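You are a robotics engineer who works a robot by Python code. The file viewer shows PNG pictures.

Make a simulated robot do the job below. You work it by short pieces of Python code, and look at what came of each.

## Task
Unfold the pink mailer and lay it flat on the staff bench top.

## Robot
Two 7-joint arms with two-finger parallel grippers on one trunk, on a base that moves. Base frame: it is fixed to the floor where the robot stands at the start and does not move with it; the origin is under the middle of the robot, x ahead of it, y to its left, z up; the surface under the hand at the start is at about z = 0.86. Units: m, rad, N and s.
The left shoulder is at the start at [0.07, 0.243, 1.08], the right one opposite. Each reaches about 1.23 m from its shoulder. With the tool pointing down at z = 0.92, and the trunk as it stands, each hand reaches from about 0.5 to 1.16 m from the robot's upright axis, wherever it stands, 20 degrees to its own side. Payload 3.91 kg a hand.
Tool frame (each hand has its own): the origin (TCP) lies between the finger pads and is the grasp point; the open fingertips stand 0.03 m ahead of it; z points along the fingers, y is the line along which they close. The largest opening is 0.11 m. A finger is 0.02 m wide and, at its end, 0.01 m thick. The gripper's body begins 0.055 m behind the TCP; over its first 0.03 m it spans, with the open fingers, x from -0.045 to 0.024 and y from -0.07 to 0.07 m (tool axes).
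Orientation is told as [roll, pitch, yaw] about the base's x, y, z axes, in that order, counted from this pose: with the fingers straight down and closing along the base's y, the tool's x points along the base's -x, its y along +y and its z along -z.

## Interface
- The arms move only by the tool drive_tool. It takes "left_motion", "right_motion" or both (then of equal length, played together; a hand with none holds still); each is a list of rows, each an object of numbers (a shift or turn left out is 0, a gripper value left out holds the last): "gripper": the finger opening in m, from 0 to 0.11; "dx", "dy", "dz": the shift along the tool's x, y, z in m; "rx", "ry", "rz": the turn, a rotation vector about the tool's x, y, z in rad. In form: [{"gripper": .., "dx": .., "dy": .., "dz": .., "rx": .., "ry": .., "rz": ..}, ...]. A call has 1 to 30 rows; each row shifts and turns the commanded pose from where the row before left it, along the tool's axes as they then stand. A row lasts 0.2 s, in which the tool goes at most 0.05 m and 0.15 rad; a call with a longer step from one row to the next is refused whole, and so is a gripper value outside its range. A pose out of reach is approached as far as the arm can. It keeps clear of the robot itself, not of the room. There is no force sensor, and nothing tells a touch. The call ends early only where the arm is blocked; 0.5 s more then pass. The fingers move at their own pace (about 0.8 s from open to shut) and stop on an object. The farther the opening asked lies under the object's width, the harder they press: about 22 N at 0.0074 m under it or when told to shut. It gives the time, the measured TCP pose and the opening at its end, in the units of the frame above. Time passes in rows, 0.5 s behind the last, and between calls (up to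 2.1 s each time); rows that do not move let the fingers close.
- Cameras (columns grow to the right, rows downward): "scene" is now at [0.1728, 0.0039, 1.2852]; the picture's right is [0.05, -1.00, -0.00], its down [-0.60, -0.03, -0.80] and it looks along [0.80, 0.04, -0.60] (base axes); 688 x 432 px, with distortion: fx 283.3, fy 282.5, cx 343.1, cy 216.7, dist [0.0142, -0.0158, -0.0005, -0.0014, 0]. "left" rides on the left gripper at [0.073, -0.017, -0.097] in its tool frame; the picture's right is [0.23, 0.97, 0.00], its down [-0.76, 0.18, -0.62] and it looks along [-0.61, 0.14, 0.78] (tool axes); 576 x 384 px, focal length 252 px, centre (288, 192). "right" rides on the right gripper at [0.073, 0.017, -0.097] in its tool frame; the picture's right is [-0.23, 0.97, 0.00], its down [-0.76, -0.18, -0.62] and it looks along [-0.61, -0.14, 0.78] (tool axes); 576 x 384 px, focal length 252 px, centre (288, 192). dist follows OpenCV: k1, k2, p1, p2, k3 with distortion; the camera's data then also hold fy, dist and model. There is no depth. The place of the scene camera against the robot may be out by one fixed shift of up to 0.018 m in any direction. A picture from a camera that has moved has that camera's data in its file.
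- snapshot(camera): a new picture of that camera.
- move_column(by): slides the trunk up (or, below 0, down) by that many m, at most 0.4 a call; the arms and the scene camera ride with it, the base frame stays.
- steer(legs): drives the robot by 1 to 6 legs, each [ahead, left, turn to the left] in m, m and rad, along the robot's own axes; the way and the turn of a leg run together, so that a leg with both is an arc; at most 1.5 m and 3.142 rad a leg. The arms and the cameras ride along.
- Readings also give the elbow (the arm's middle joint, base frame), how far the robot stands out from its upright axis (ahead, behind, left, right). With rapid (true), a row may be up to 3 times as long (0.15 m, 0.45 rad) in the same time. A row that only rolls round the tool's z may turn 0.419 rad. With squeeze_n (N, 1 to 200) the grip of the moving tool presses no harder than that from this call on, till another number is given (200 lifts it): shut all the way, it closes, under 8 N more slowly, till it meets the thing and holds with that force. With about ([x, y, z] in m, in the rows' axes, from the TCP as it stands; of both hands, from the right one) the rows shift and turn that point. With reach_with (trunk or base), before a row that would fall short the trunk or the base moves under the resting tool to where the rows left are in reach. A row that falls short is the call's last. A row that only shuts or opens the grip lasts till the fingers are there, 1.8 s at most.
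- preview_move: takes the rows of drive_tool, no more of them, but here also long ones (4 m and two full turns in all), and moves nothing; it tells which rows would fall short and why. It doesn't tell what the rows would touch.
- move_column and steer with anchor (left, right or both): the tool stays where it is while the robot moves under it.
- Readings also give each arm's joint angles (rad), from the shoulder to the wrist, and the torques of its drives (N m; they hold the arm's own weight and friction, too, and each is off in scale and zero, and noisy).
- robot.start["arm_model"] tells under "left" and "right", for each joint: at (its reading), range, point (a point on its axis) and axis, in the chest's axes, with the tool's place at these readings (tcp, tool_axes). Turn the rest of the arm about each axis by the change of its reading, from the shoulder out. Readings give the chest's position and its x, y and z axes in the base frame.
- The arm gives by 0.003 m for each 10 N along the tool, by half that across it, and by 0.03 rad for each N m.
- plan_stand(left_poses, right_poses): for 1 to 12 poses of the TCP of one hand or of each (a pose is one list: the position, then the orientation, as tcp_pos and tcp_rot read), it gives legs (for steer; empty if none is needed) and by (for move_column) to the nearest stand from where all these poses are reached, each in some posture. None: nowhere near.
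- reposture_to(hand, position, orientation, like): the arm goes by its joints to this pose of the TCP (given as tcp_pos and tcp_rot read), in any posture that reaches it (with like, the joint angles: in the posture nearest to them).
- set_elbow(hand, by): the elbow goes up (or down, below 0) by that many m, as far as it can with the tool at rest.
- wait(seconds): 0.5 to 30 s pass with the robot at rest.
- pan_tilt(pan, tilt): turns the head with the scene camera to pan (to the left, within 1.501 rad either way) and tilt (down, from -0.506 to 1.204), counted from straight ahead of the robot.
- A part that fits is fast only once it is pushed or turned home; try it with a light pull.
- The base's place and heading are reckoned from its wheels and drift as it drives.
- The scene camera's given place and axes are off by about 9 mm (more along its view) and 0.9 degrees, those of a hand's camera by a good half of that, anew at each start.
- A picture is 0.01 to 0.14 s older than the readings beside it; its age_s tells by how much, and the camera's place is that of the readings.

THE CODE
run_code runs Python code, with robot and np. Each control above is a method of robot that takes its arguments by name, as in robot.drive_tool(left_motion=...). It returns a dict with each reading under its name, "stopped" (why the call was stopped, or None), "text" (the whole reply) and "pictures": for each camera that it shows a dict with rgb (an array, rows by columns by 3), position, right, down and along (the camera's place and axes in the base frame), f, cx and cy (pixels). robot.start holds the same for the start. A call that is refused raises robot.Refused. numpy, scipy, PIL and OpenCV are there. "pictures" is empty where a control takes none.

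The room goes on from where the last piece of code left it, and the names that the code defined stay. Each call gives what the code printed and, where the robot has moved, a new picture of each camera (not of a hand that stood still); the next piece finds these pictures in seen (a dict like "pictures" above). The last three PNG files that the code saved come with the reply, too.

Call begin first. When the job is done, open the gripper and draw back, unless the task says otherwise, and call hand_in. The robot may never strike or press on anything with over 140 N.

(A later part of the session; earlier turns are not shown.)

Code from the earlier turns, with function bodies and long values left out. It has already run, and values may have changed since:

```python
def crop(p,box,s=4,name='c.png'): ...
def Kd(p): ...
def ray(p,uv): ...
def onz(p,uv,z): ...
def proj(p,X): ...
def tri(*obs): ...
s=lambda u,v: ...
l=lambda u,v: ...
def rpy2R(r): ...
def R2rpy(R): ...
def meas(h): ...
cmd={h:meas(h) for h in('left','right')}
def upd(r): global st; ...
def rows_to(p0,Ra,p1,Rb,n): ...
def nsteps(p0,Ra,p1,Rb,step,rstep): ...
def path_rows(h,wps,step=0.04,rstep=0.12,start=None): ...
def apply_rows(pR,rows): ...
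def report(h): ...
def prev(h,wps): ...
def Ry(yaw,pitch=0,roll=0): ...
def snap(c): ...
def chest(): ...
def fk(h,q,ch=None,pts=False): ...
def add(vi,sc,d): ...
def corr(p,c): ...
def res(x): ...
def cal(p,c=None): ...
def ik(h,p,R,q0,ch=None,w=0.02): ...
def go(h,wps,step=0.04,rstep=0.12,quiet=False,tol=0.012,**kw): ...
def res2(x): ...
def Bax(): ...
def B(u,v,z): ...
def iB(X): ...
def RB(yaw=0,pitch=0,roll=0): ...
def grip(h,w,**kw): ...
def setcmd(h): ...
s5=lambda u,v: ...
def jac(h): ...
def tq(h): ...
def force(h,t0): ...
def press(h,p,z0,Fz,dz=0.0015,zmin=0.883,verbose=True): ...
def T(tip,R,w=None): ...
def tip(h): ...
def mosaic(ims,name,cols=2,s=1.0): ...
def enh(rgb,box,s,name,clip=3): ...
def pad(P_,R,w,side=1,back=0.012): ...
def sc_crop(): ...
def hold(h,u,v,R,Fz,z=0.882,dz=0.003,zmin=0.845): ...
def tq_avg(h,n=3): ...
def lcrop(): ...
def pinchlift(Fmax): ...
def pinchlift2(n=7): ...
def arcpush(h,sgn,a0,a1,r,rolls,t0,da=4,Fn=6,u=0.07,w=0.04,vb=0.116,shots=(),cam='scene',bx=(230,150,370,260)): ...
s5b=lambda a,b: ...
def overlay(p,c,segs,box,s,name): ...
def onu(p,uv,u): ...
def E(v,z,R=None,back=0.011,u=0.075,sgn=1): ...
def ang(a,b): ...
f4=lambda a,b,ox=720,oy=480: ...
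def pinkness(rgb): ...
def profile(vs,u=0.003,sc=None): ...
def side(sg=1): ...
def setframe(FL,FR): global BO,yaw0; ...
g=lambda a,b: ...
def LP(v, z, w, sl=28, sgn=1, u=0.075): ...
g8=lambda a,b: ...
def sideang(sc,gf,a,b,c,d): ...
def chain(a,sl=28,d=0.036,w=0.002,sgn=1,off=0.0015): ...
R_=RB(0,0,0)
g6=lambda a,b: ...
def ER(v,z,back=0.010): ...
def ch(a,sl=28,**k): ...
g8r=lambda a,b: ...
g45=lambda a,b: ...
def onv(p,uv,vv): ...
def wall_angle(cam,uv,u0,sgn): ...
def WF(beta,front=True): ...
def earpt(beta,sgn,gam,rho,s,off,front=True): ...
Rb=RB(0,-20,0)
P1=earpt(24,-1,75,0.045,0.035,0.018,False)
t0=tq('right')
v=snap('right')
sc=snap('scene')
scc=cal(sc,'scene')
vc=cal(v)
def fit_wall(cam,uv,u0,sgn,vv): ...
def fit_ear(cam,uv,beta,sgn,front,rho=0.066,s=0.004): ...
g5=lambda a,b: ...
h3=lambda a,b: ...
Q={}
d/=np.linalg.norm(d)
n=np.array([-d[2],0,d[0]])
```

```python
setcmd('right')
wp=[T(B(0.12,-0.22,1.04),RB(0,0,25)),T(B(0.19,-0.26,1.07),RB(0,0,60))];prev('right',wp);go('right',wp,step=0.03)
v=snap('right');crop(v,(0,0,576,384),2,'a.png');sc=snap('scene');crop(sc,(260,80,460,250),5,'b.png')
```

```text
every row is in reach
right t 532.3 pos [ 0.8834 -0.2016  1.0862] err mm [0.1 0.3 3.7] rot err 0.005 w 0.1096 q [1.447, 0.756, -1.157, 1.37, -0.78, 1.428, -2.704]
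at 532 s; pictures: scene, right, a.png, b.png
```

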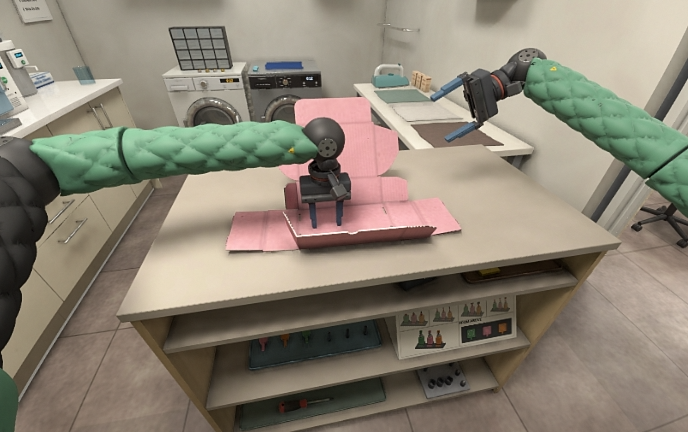

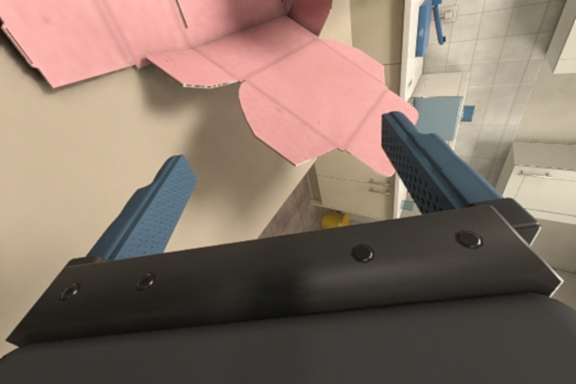

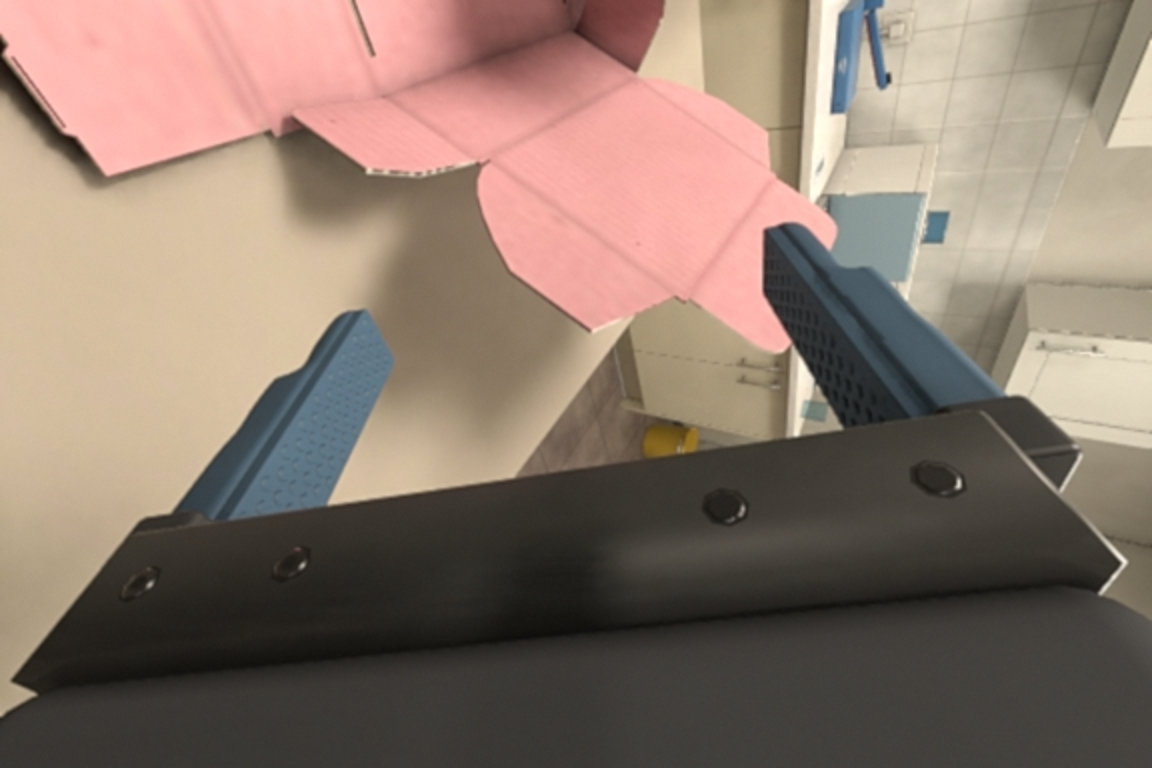

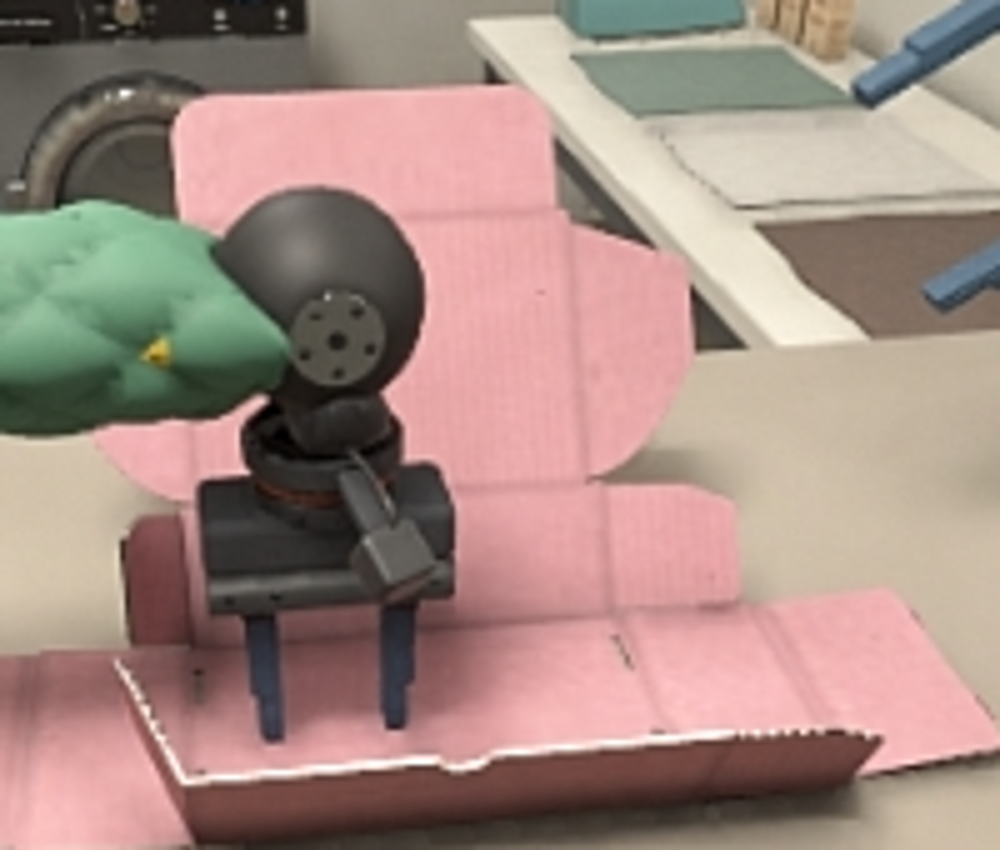

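```python
scc=cal(sc,'scene');vc=cal(v);Q={}
for n,a,b in [('hinge top',(606,486),(478,162)),('lid TR',(569,211),(685,301)),('wing top',(686,256),(592,331)),('wing 2',(695,352),(510,270)),('tuck R',(541,92),(783,350)),('tuck L',(181,103),(836,232)),('ear far top',(735,508),(367,171)),('ear far bot',(739,600),(292,113))]:
    X,e=tri((scc,g5(*a)),(vc,np.array(b)/2));Q[n]=iB(X);d=Q[n]-[0.154,0,0.8665];print(n,Q[n],e,'angle',round(np.degrees(np.arctan2(d[0],d[2])),1),'s',round(np.hypot(d[0],d[2]),3))
```

```text
hinge top [ 0.1931 -0.1184  0.924 ] [0.0004, 0.0004] angle 34.2 s 0.07
lid TR [ 0.2837 -0.1111  1.0453] [0.001, 0.001] angle 36.0 s 0.221
wing top [ 0.2655 -0.1757  1.0217] [0.0028, 0.0028] angle 35.7 s 0.191
wing 2 [ 0.2321 -0.1761  0.9796] [0.003, 0.003] angle 34.6 s 0.137
tuck R [ 0.3193 -0.1001  1.0995] [0.0004, 0.0004] angle 35.4 s 0.286
tuck L [0.3345 0.094  1.0975] [0.0008, 0.0008] angle 38.0 s 0.293
ear far top [ 0.1732 -0.1876  0.9149] [0.0012, 0.0012] angle 21.6 s 0.052
ear far bot [ 0.1428 -0.1855  0.8743] [0.0012, 0.0012] angle -55.1 s 0.014
at 532 s; pictures: none, as the robot has not moved
```

```python
setcmd('right');Rt=RB(0,-20,0)
def topedge(beta,du=0.0,dz=0.0):
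    b=np.radians(beta);c=B(0.156+0.291*np.sin(b)+du,-0.06,0.8665+0.291*np.cos(b)+dz)
    return T(c+Rt[:,2]*0.018-Rt[:,0]*0.009,Rt,0.0)
wp=[T(B(0.22,-0.22,1.13),RB(0,-10,25),0.0),topedge(37,0.012,0.045),topedge(37,0.012)]
prev('right',wp+[topedge(b) for b in (30,20,8)])
go('right',wp[:2],step=0.03);go('right',wp[2:],step=0.015)
v=snap('right');crop(v,(0,0,576,384),2,'a.png')
```

```text
every row is in reach
right t 536.2 pos [0.9941 0.0499 1.1508] err mm [ 2.2  1.4 -2.8] rot err 0.005 w 0.0001 q [1.861, 0.216, -1.566, 1.089, -1.576, 1.484, -2.475]
right t 537.7 pos [0.9951 0.0481 1.1052] err mm [ 3.2 -0.4 -3.4] rot err 0.005 w 0.0001 q [1.822, 0.236, -1.581, 1.133, -1.602, 1.443, -2.447]
at 538 s; pictures: scene, right, a.png
```

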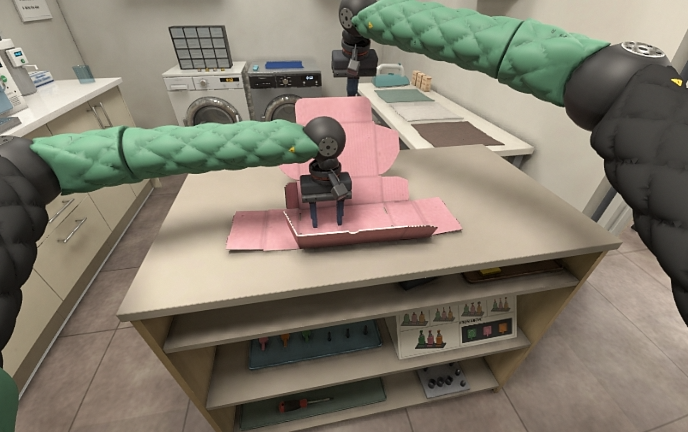

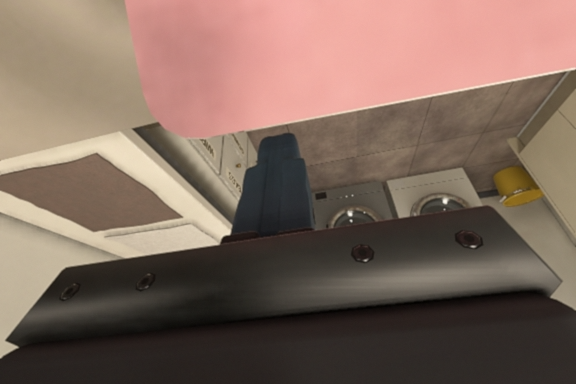

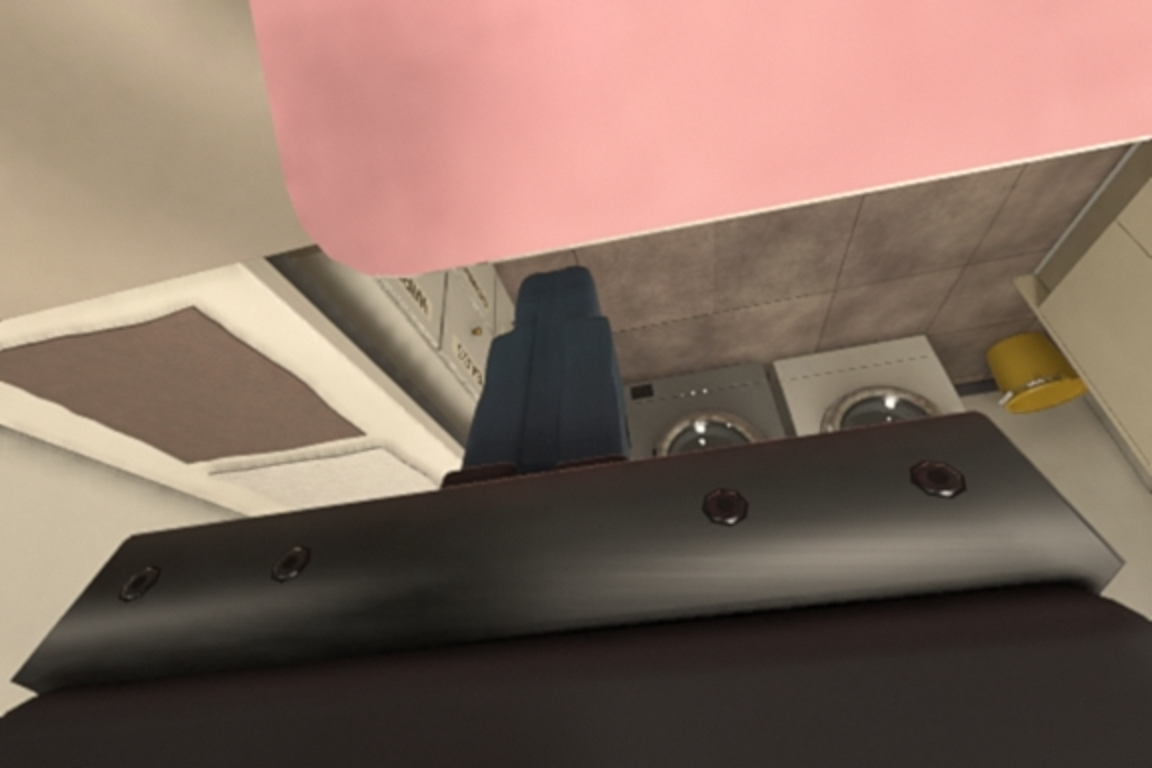

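```python
go('right',[topedge(b) for b in (36,32,28,24,20,16,12,8,4)],step=0.015)
box=(260,60,460,250);ims=[sc_crop()];upd(robot.wait(seconds=2))
go('right',[topedge(12),topedge(20),topedge(27),topedge(27,0,0.06)],step=0.015)
go('right',[T(B(0.2,-0.24,1.17),RB(0,-10,25),0.11),T(B(0.12,-0.26,1.05),RB(0,0,55),0.11)],step=0.03)
ims.append(sc_crop());mosaic(ims,'c.png',s=3.5)
v=snap('right');crop(v,(0,0,576,384),2,'a.png');sc=snap('scene');crop(sc,(260,80,460,250),5,'b.png')
```

```text
right t 542.2 pos [0.8285 0.0146 1.1649] err mm [-0.4  1.5 -1.5] rot err 0.003 w 0.0001 q [1.911, 0.449, -1.525, 1.613, -1.552, 1.548, -2.18]
right t 547.2 pos [0.9399 0.0373 1.1916] err mm [ 1.7  0.5 -3.8] rot err 0.005 w 0.0001 q [1.904, 0.291, -1.531, 1.246, -1.557, 1.541, -2.391]
right t 551.2 pos [ 0.8147 -0.2169  1.0632] err mm [ 0.1 -1.3 -1.1] rot err 0.004 w 0.1099 q [1.459, 0.887, -1.213, 1.583, -0.803, 1.37, -2.653]
at 551 s; pictures: scene, right, c.png, a.png, b.png
```

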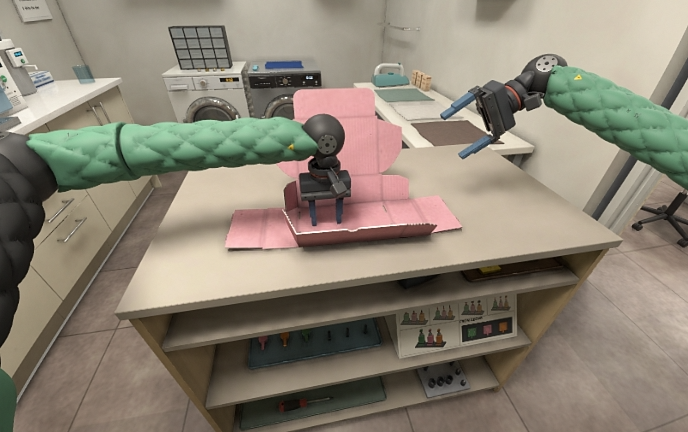

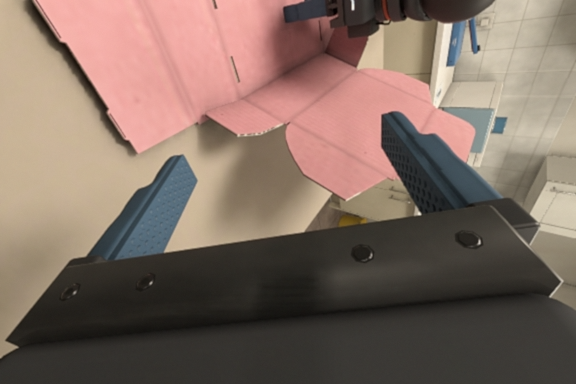

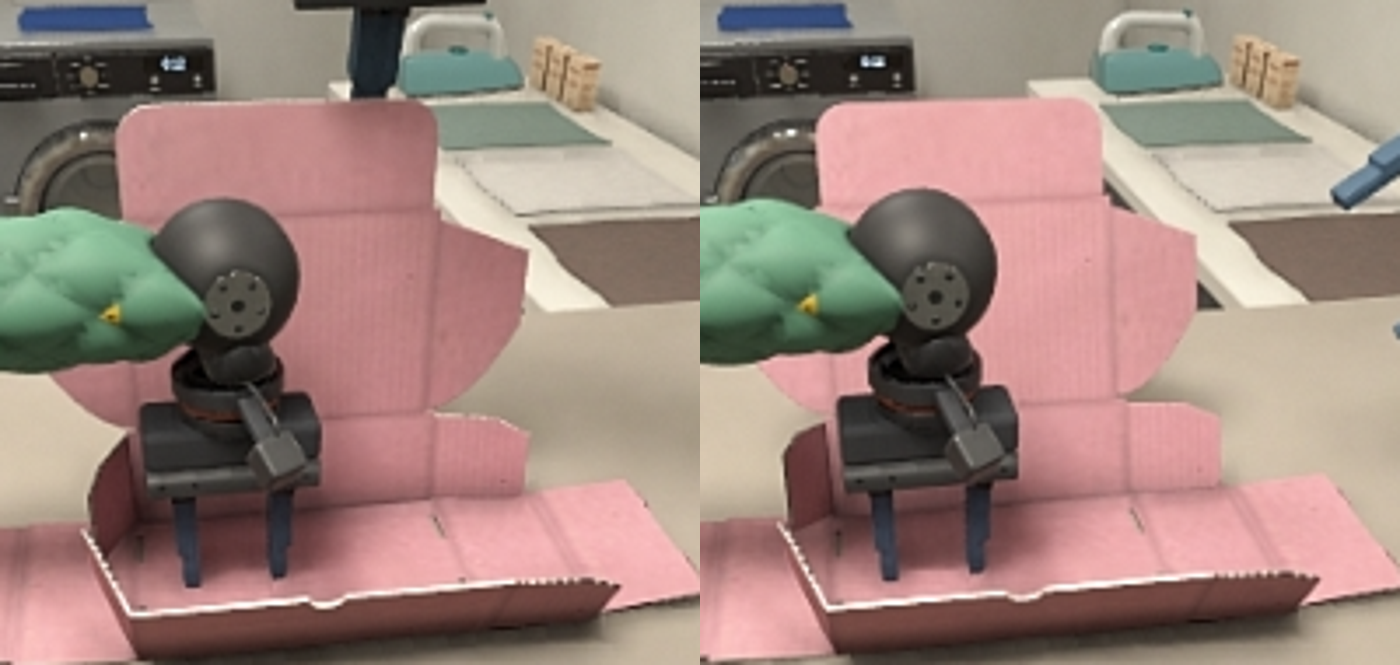

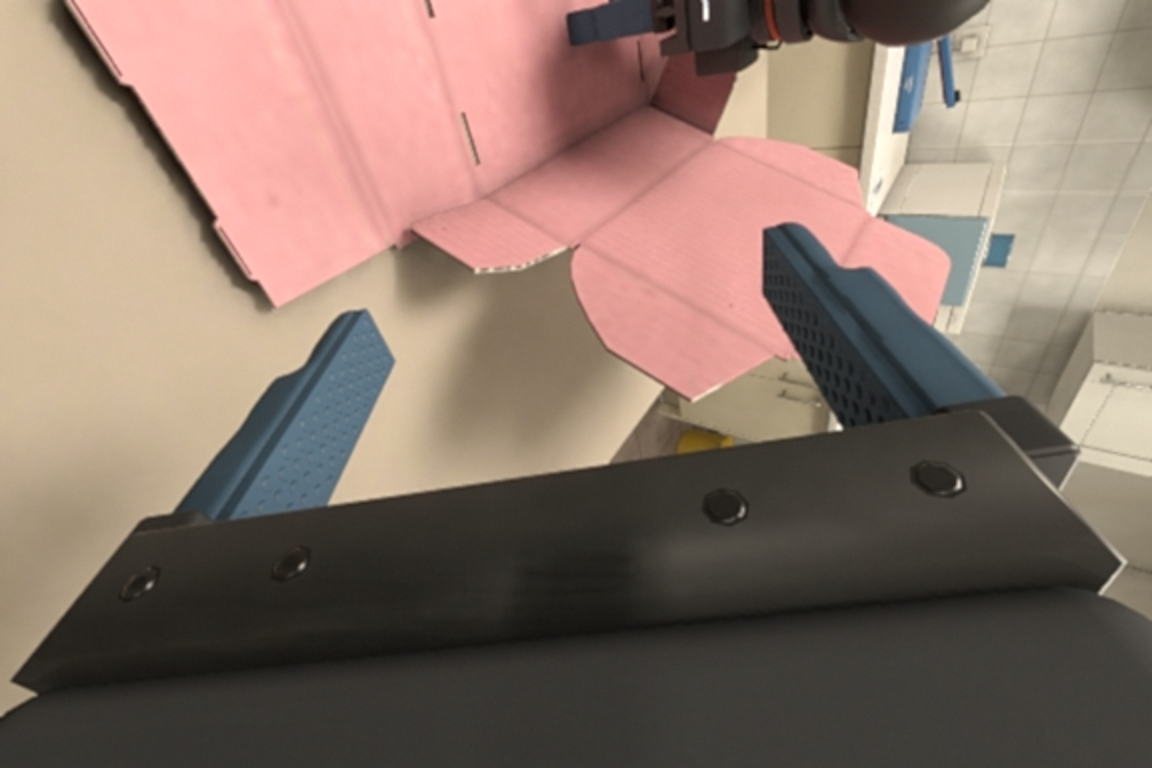

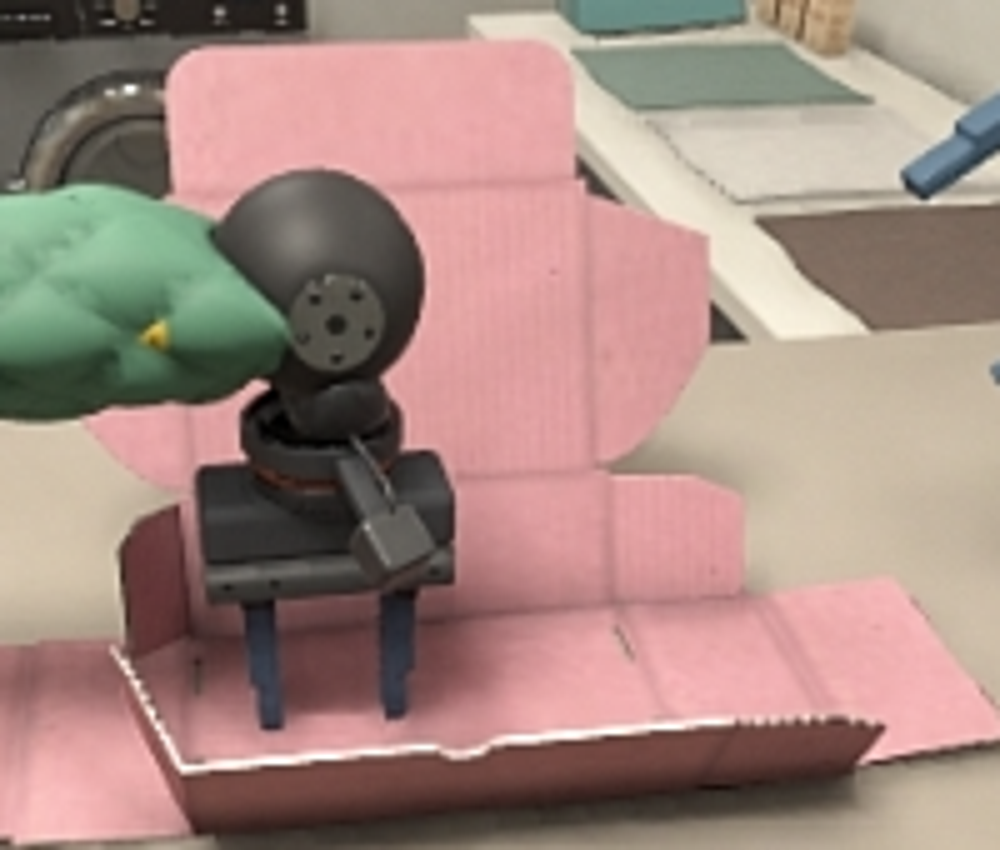

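```python
scc=cal(sc,'scene');vc=cal(v);Q={}
for n,a,b in [('hinge top',(608,476),(570,246)),('lid TR',(585,180),(790,360)),('wing top',(708,236),(692,400)),('tuck L',(176,55),(948,255)),('ear far top',(742,498),(476,270)),('ear far bot',(745,590),(412,229))]:
    X,e=tri((scc,g5(*a)),(vc,np.array(b)/2));Q[n]=iB(X);d=Q[n]-[0.154,0,0.8665];print(n,Q[n],e,'angle',round(np.degrees(np.arctan2(d[0],d[2])),1),'s',round(np.hypot(d[0],d[2]),3))
```

```text
hinge top [ 0.1838 -0.1161  0.9289] [0.0002, 0.0002] angle 25.6 s 0.069
lid TR [ 0.2492 -0.1089  1.0676] [0.0002, 0.0002] angle 25.3 s 0.222
wing top [ 0.2353 -0.1746  1.0385] [0.0011, 0.0011] angle 25.3 s 0.19
tuck L [0.2807 0.0944 1.1262] [0.0004, 0.0004] angle 26.0 s 0.289
ear far top [ 0.1645 -0.1869  0.9194] [0.0011, 0.0011] angle 11.3 s 0.054
ear far bot [ 0.1422 -0.187   0.8752] [0.0003, 0.0003] angle -53.7 s 0.015
at 551 s; pictures: none, as the robot has not moved
```

```python
setcmd('right');Rb=RB(0,-20,0);U,V=Bax()
def BE(sgn,gm,of,beta=26,s=0.016,rho=0.052,du=0.004): return T(earpt(beta,sgn,gm,rho,s,of,False)+U*du,Rb,0.0)
go('right',[T(B(0.10,-0.17,0.97),Rb,0.0),BE(-1,22,0.012)],step=0.025);t0=tq('right')
go('right',[BE(-1,gm,0.008) for gm in (12,5,-2,-7,-11)],step=0.004);print(force('right',t0))
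v=snap('right');crop(v,(120,0,480,240),3,'c.png');upd(robot.wait(seconds=6))
go('right',[BE(-1,22,0.012),T(B(0.10,-0.17,0.97),Rb,0.0)],step=0.015)
go('right',[T(B(0.12,-0.26,1.03),RB(0,0,50),0.11)],step=0.03);grip('right',0.11)
v=snap('right');crop(v,(0,0,576,384),2,'a.png');sc=snap('scene');crop(sc,(260,80,460,250),5,'b.png')
```

```text
right t 554.3 pos [ 0.793  -0.0921  0.9158] err mm [-0.5  2.4 -2. ] rot err 0.005 w 0.0001 q [1.656, 0.693, -1.613, 1.902, -1.805, 1.374, -2.115]
right t 556.9 pos [ 0.8223 -0.0944  0.9038] err mm [-1.8  2.6  0.3] rot err 0.006 w 0.0001 q [1.637, 0.67, -1.614, 1.826, -1.81, 1.349, -2.168]
[-4.5885  0.6417  1.2926]
right t 565.0 pos [ 0.7628 -0.1122  0.9938] err mm [-0.5  1.4  0.3] rot err 0.004 w 0.0001 q [1.738, 0.744, -1.559, 1.963, -1.709, 1.452, -2.121]
right t 567.0 pos [ 0.8157 -0.2133  1.0446] err mm [ 1.4  1.  -1.5] rot err 0.008 w 0.11 q [1.484, 0.878, -1.246, 1.592, -0.862, 1.382, -2.634]
right width 0.11
at 567 s; pictures: scene, right, c.png, a.png, b.png
```

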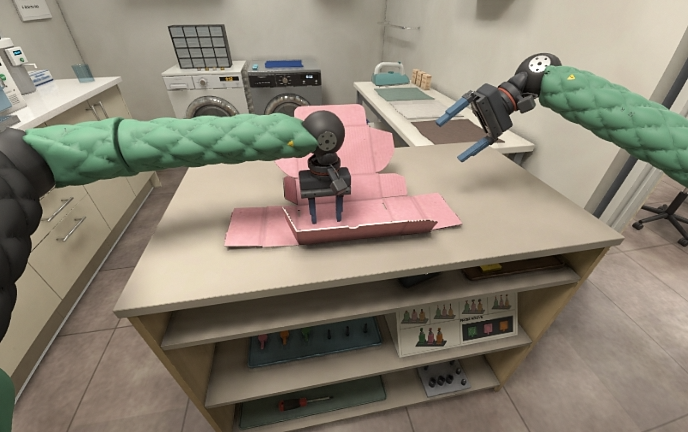

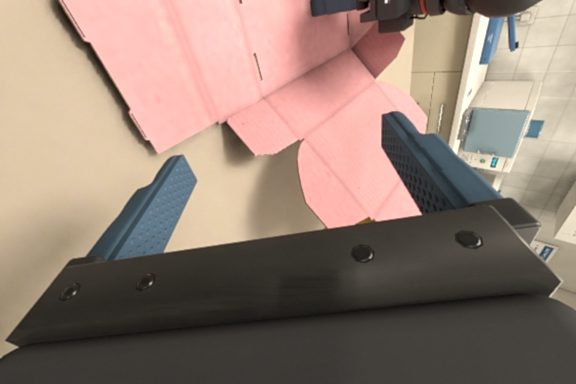

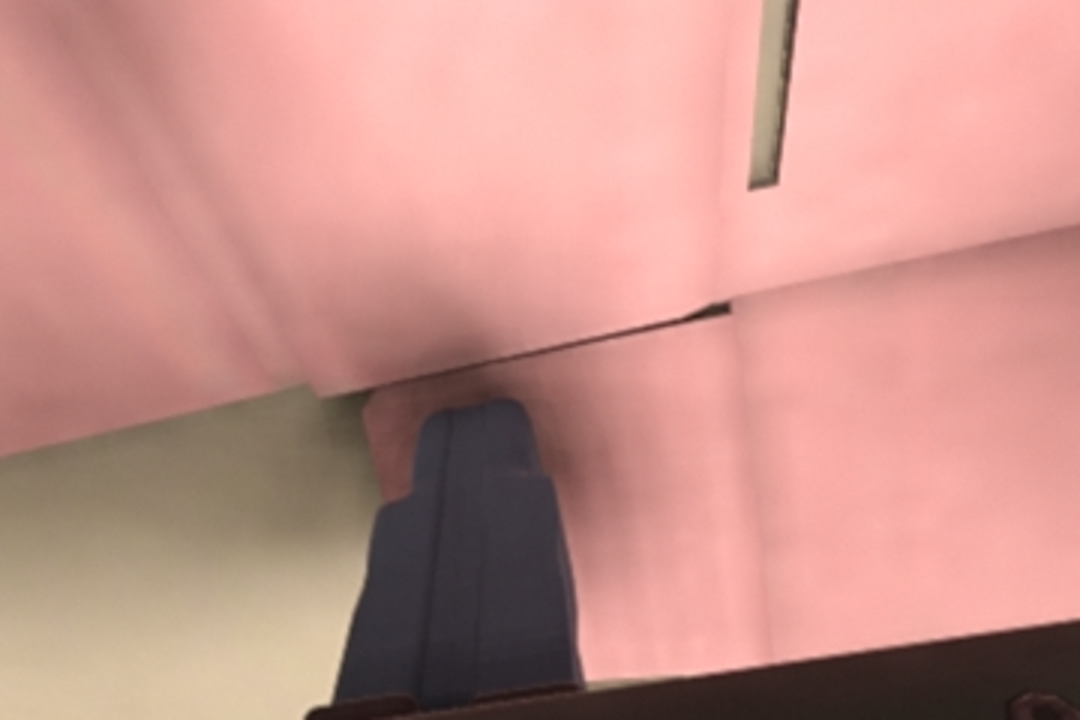

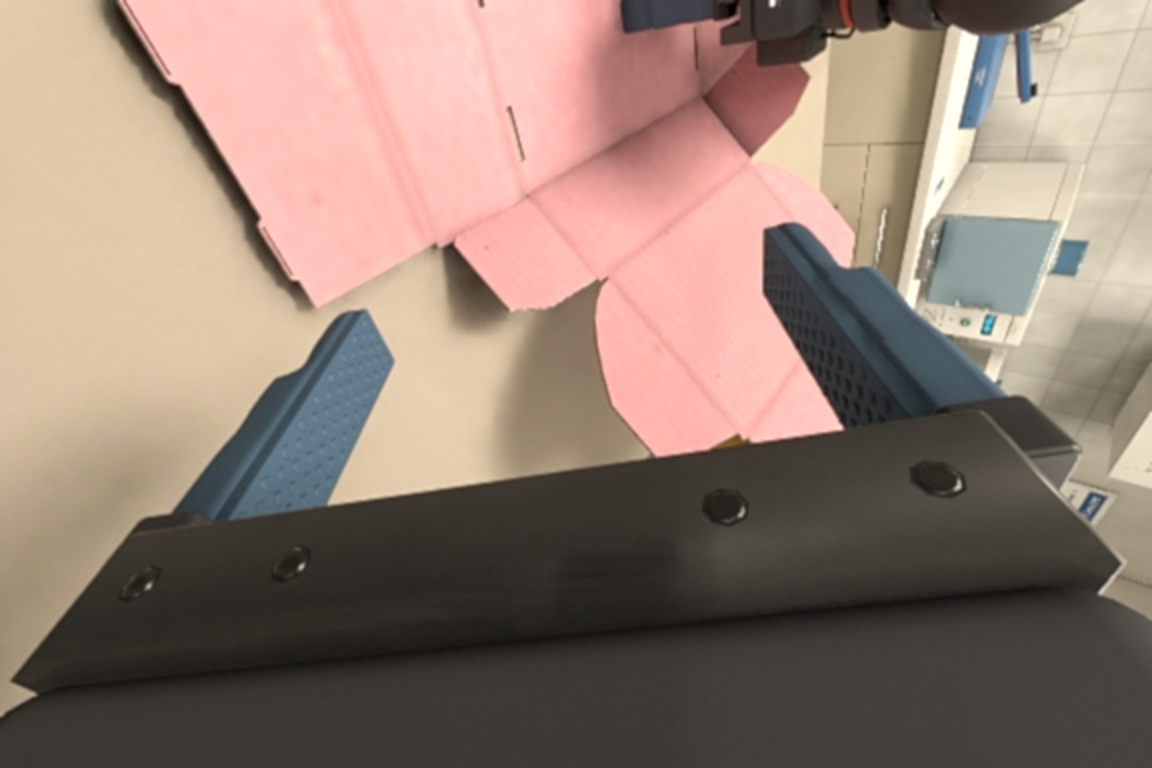

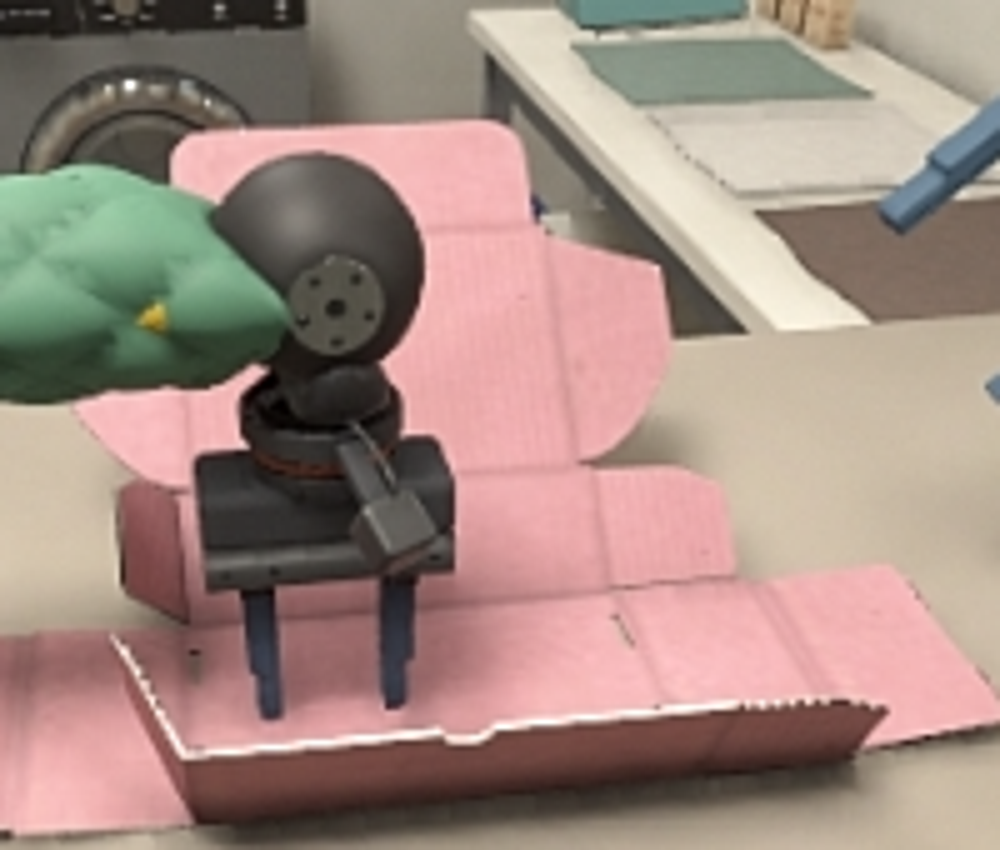

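```python
scc=cal(sc,'scene');vc=cal(v);Q={}
for n,a,b in [('hinge top',(596,468),(600,279)),('ear far top',(722,488),(511,310)),('ear far bot',(735,572),(454,243)),('L ear top',(120,487),(809,78)),('L hinge top',(177,493),(749,156))]:
    X,e=tri((scc,g5(*a)),(vc,np.array(b)/2));Q[n]=iB(X);d=Q[n]-[0.154,0,0.8665];print(n,Q[n],e,'angle',round(np.degrees(np.arctan2(d[0],d[2])),1),'s',round(np.hypot(d[0],d[2]),3))
print(fit_wall(scc,g5(185,757),0.0,-1,0.114),iB(onz(scc,g5(196,821),0.865)))
p=cmd['left'][0];go('left',[(p+[0,0,0.03],None)],step=0.012,tol=0.03);setcmd('left')
go('left',[T(B(0.075,0.05,0.985),R_),T(B(0.03,0.17,1.03),R_,0.11)],step=0.03)
setcmd('right')
go('right',[T(B(0.08,-0.12,0.99),R_,0.05),T(B(0.078,-0.048,0.96),R_,0.05),T(B(0.078,-0.048,0.89),R_,0.05)],step=0.03)
tR0,zR=hold('right',0.078,-0.048,R_,20,z=0.878)
v=snap('left');crop(v,(0,0,576,384),2,'a.png');sc=snap('scene');crop(sc,(210,130,410,270),5,'b.png')
```

```text
hinge top [ 0.2104 -0.117   0.9133] [0.0001, 0.0001] angle 50.3 s 0.073
ear far top [ 0.1949 -0.1869  0.903 ] [0.0003, 0.0003] angle 48.3 s 0.055
ear far bot [ 0.1561 -0.1863  0.8709] [0.0011, 0.0011] angle 25.5 s 0.005
L ear top [0.1576 0.1407 0.9507] [0.0001, 0.0001] angle 2.4 s 0.084
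L hinge top [0.2115 0.1145 0.9128] [0.0023, 0.0023] angle 51.1 s 0.074
(1.17, 26.5) [0.0033 0.1164 0.865 ]
left t 569.0 pos [0.703  0.0962 0.9113] err mm [-1.  -0.4 -0.7] rot err 0.009 w 0.0497 q [1.649, 0.698, -1.593, 1.963, -1.511, 1.574, -1.66]
left t 571.4 pos [0.6319 0.2075 1.054 ] err mm [ 0.6  1.8 -1. ] rot err 0.009 w 0.1103 q [1.789, 0.932, -1.47, 2.114, -1.318, 1.731, -1.726]
right t 575.4 pos [0.7219 0.0024 0.9169] err mm [-2.5 -0.4  1.9] rot err 0.004 w 0.05 q [1.672, 0.511, -1.623, 1.847, -1.492, 1.543, -2.026]
right hold 0.857 [ 0.0771 -0.0485  0.8688] [-4.3  0.  23.5]
at 579 s; pictures: scene, right, left, a.png, b.png
```

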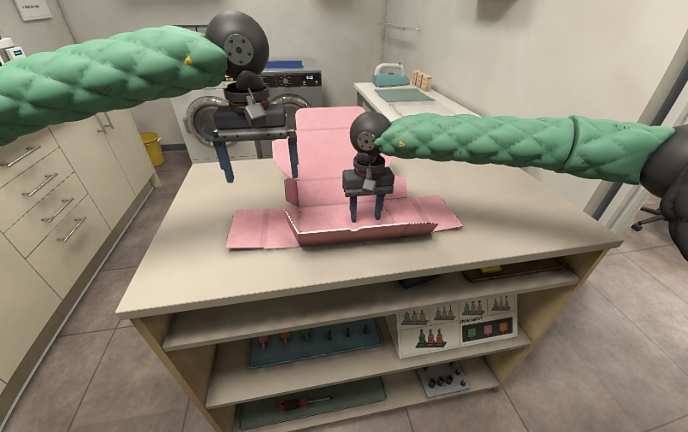

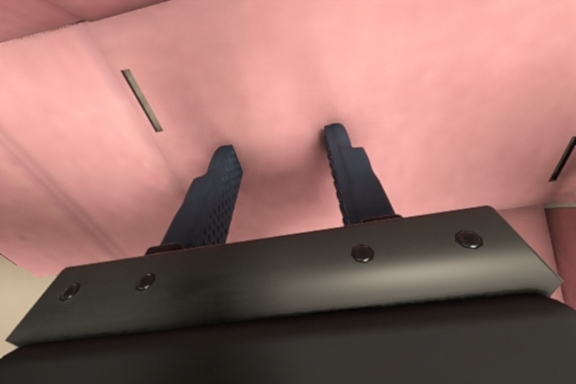

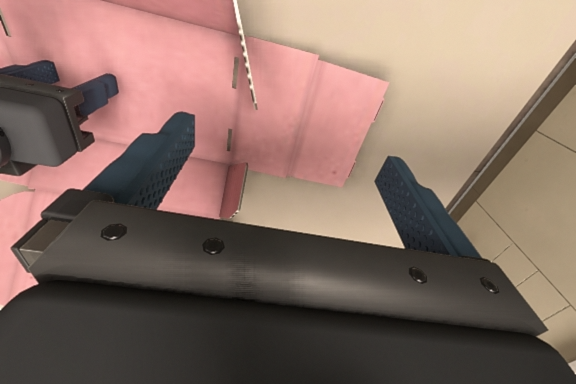

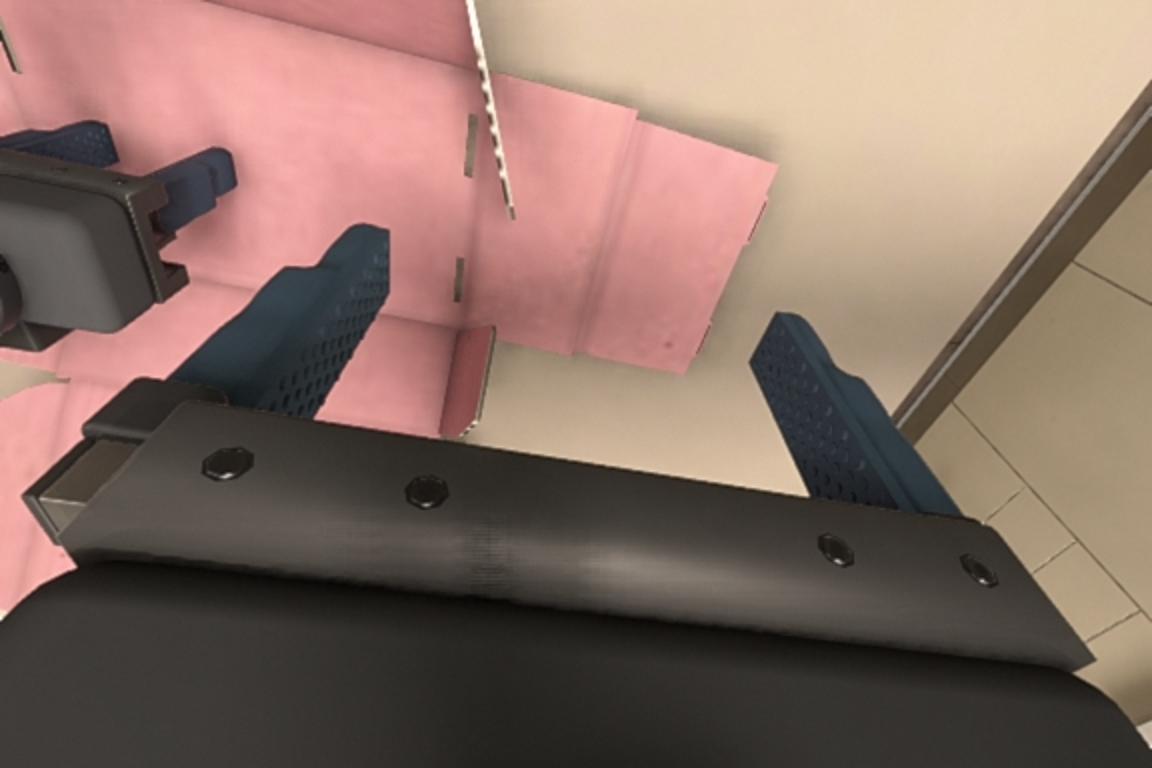

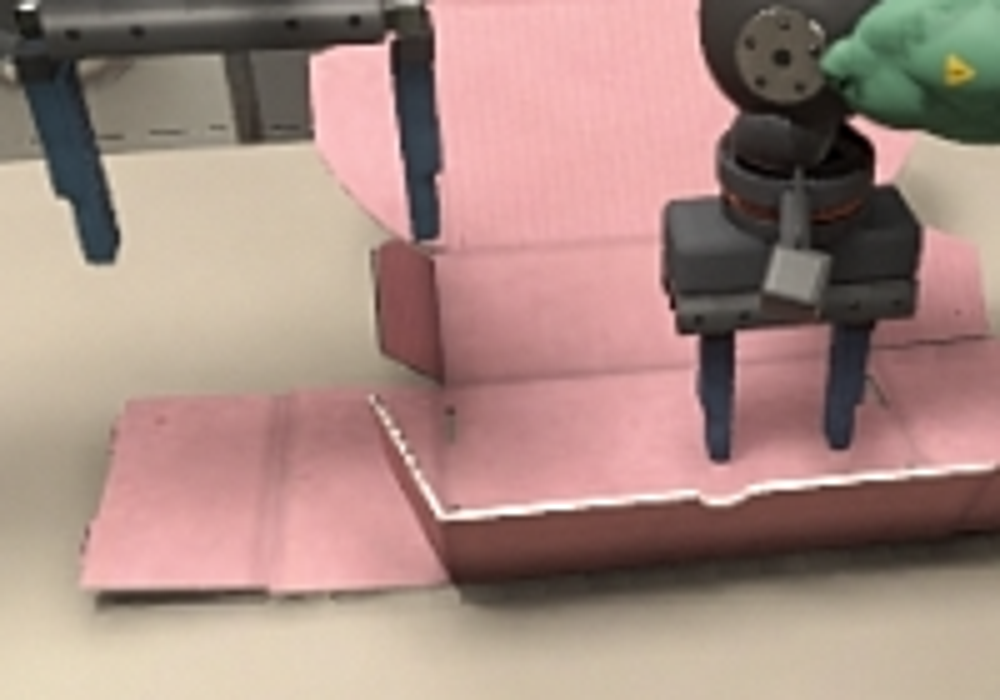

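```python
setcmd('left');Rf=RB(0,-27,0)
go('left',[T(earpt(27,1,75,0.048,0.095,0.016),Rf,0.0)]);grip('left',0.0)
go('left',[T(earpt(27,1,75,0.048,0.025,0.016),Rf)],step=0.015);t0=tq('left')
go('left',[T(earpt(27,1,gm,0.048,0.025,0.012),Rf) for gm in (65,55,45,35,25,15,5,-3,-11)],step=0.008);print(force('left',t0))
v=snap('left');crop(v,(120,0,480,240),3,'a.png');upd(robot.wait(seconds=4))
go('left',[T(earpt(27,1,25,0.048,0.025,0.012),Rf),T(earpt(27,1,25,0.048,0.10,0.012),Rf)],step=0.012)
Rb=RB(0,-10,0)
def BE2(sgn,gm,beta,s=0.025,rho=0.05,extra=0.0,du=0.004):
    p0=earpt(beta,sgn,gm,rho,s,0,False);m=(earpt(beta,sgn,gm,rho,s,1,False)-p0)
    of=abs(m@Rb[:,1])*0.009+abs(m@Rb[:,0])*0.008+0.0015+extra
    return T(p0+m*of+U*du,Rb,0.0)
P1=BE2(1,78,51,extra=0.004)
go('left',[(P1[0]+[0,0,0.06],Rb)],step=0.025);go('left',[P1],step=0.015);t0=tq('left')
go('left',[BE2(1,gm,be) for gm,be in [(68,51),(58,51),(48,52),(38,53),(28,54),(18,55),(8,57),(0,59)]],step=0.007);print(force('left',t0))
v=snap('left');crop(v,(120,0,480,240),3,'b.png');sc=snap('scene');crop(sc,(210,100,480,270),4.5,'c.png')
```

```text
left t 581.2 pos [0.6091 0.1381 0.9962] err mm [ 3.9 -1.5 -0.1] rot err 0.004 w 0.0 q [1.772, 0.826, -1.569, 2.351, -1.843, 1.658, -1.421]
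left width 0.0
left t 583.0 pos [0.6378 0.1443 0.9355] err mm [ 1.5 -2.   1.5] rot err 0.004 w 0.0 q [1.698, 0.831, -1.637, 2.307, -1.965, 1.59, -1.449]
left t 586.7 pos [0.5868 0.1868 0.9121] err mm [ 3.3 -1.7 -0.1] rot err 0.006 w 0.0 q [1.682, 0.948, -1.667, 2.438, -2.007, 1.585, -1.428]
[ 2.1212 -1.7993  3.9832]
left t 593.0 pos [0.5789 0.1741 0.9923] err mm [ 1.5 -1.9  0.3] rot err 0.005 w 0.0 q [1.784, 0.92, -1.576, 2.431, -1.836, 1.651, -1.435]
left t 594.9 pos [0.7494 0.1649 1.0075] err mm [ 1.4 -4.3  0.2] rot err 0.006 w 0.0 q [1.744, 0.782, -1.553, 1.934, -1.587, 1.618, -1.777]
left t 596.1 pos [0.7485 0.1665 0.9486] err mm [ 0.5 -2.7  1.3] rot err 0.006 w 0.0 q [1.676, 0.791, -1.583, 1.951, -1.66, 1.566, -1.765]
left t 599.8 pos [0.7692 0.2255 0.9093] err mm [ 1.  -3.7  1.6] rot err 0.004 w 0.0 q [1.656, 0.867, -1.623, 1.916, -1.689, 1.508, -1.871]
[-1.3615 -0.5306  1.5858]
at 600 s; pictures: scene, left, a.png, b.png, c.png
```

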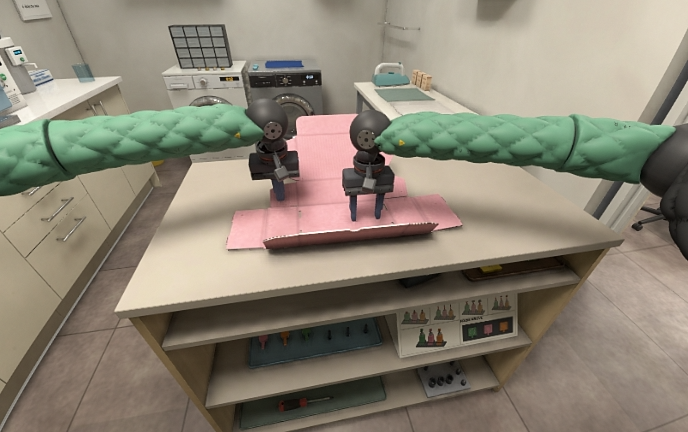

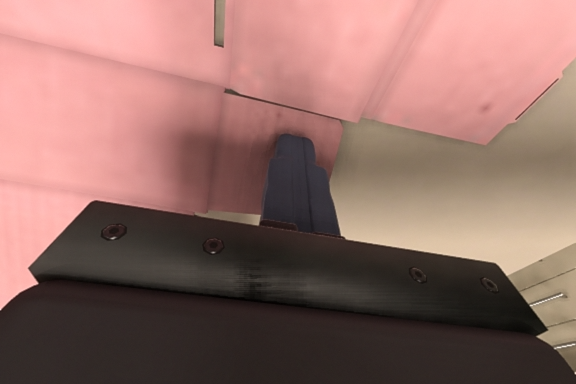

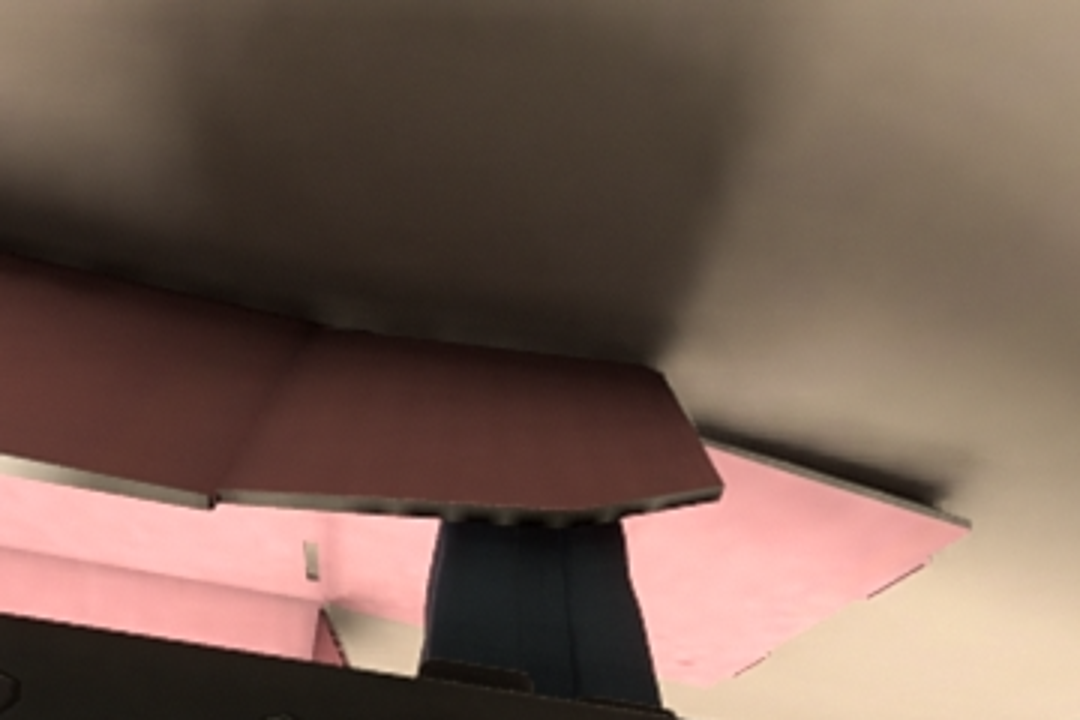

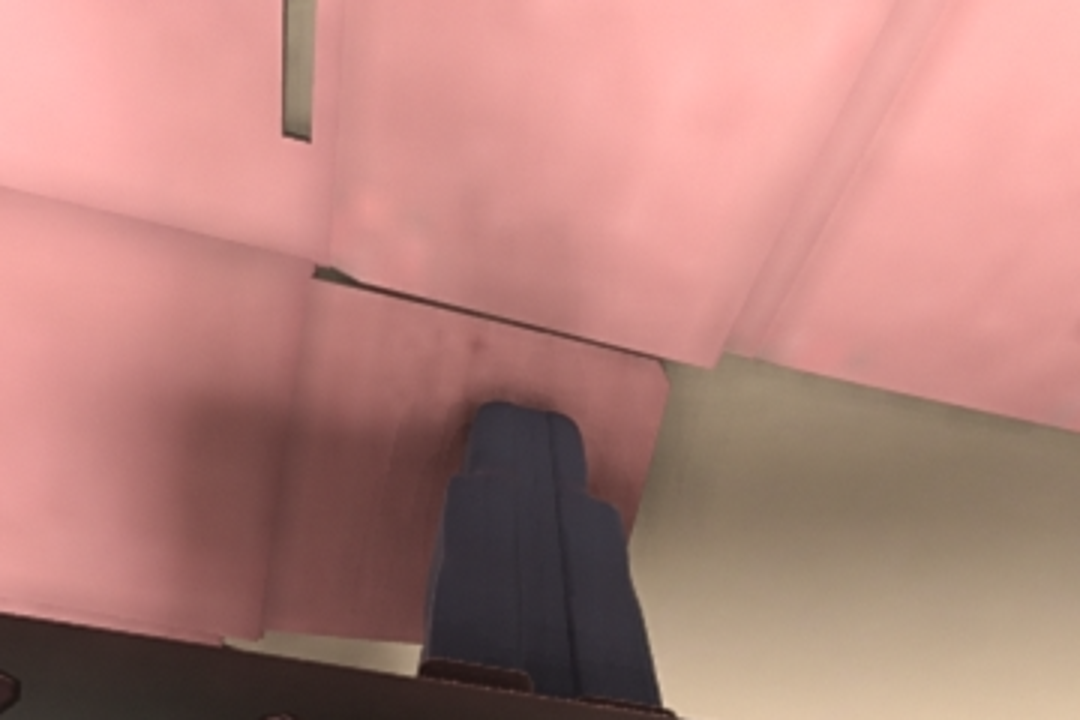

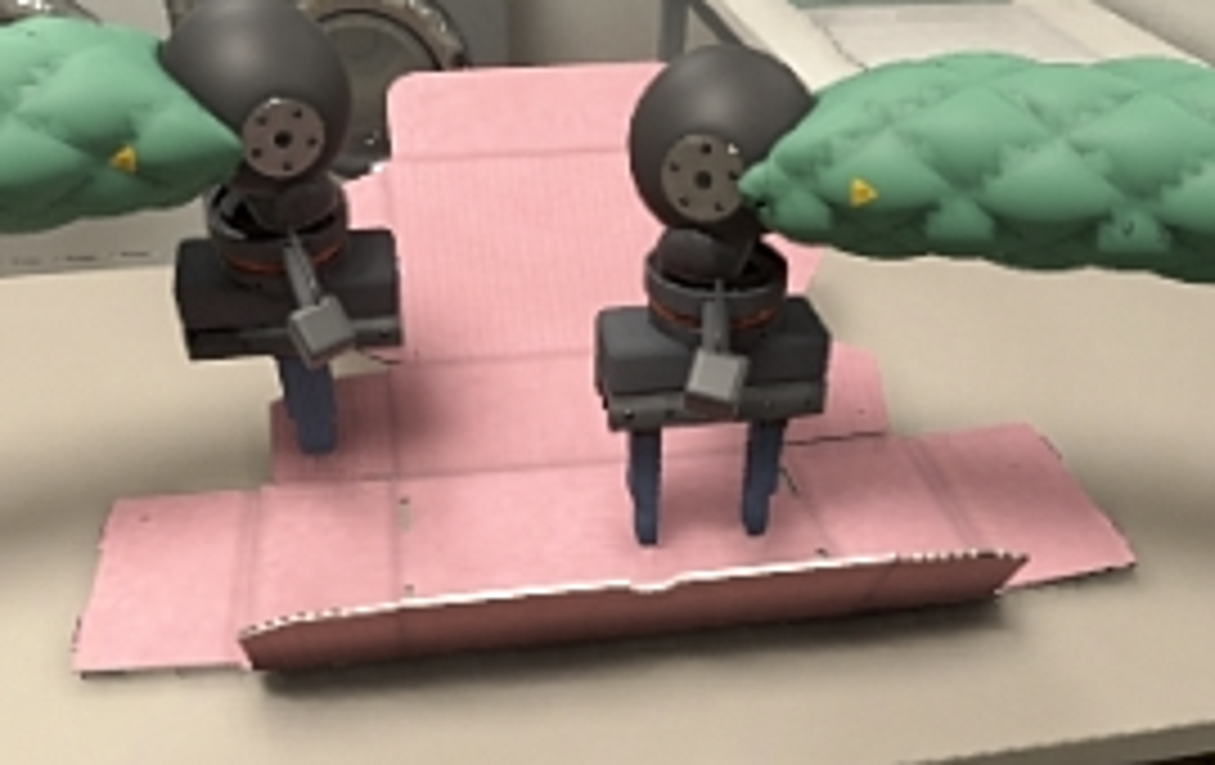

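```python
go('left',[BE2(1,0,be,s=0.03) for be in (64,70,76,82)],step=0.004);print(force('left',t0))
Rb=RB(0,0,0);setcmd('left')
go('left',[T(B(0.19,0.16,0.877),Rb)],step=0.005,quiet=True)
t0,z=hold('left',0.19,0.16,Rb,12,z=0.875);upd(robot.wait(seconds=8))
go('left',[T(B(0.19,0.16,0.93),Rb),T(B(0.15,0.18,1.03),Rb,0.11)],step=0.02,tol=0.03)
v=snap('left');crop(v,(0,0,576,384),2,'a.png');sc=snap('scene');crop(sc,(210,100,480,270),4.5,'c.png')
```

```text
left t 601.0 pos [0.7787 0.2298 0.8973] err mm [ 0.4 -1.6  0.2] rot err 0.006 w 0.0 q [1.642, 0.862, -1.627, 1.894, -1.702, 1.496, -1.887]
[2.2752 1.1327 1.0811]
left hold 0.86 [0.1913 0.1583 0.8675] [-4.1  0.6 18.1]
left t 615.4 pos [0.7477 0.2398 1.0537] err mm [ 1.3 -1.  -1.3] rot err 0.008 w 0.11 q [1.778, 0.867, -1.511, 1.845, -1.393, 1.738, -1.936]
at 615 s; pictures: scene, left, a.png, c.png
```

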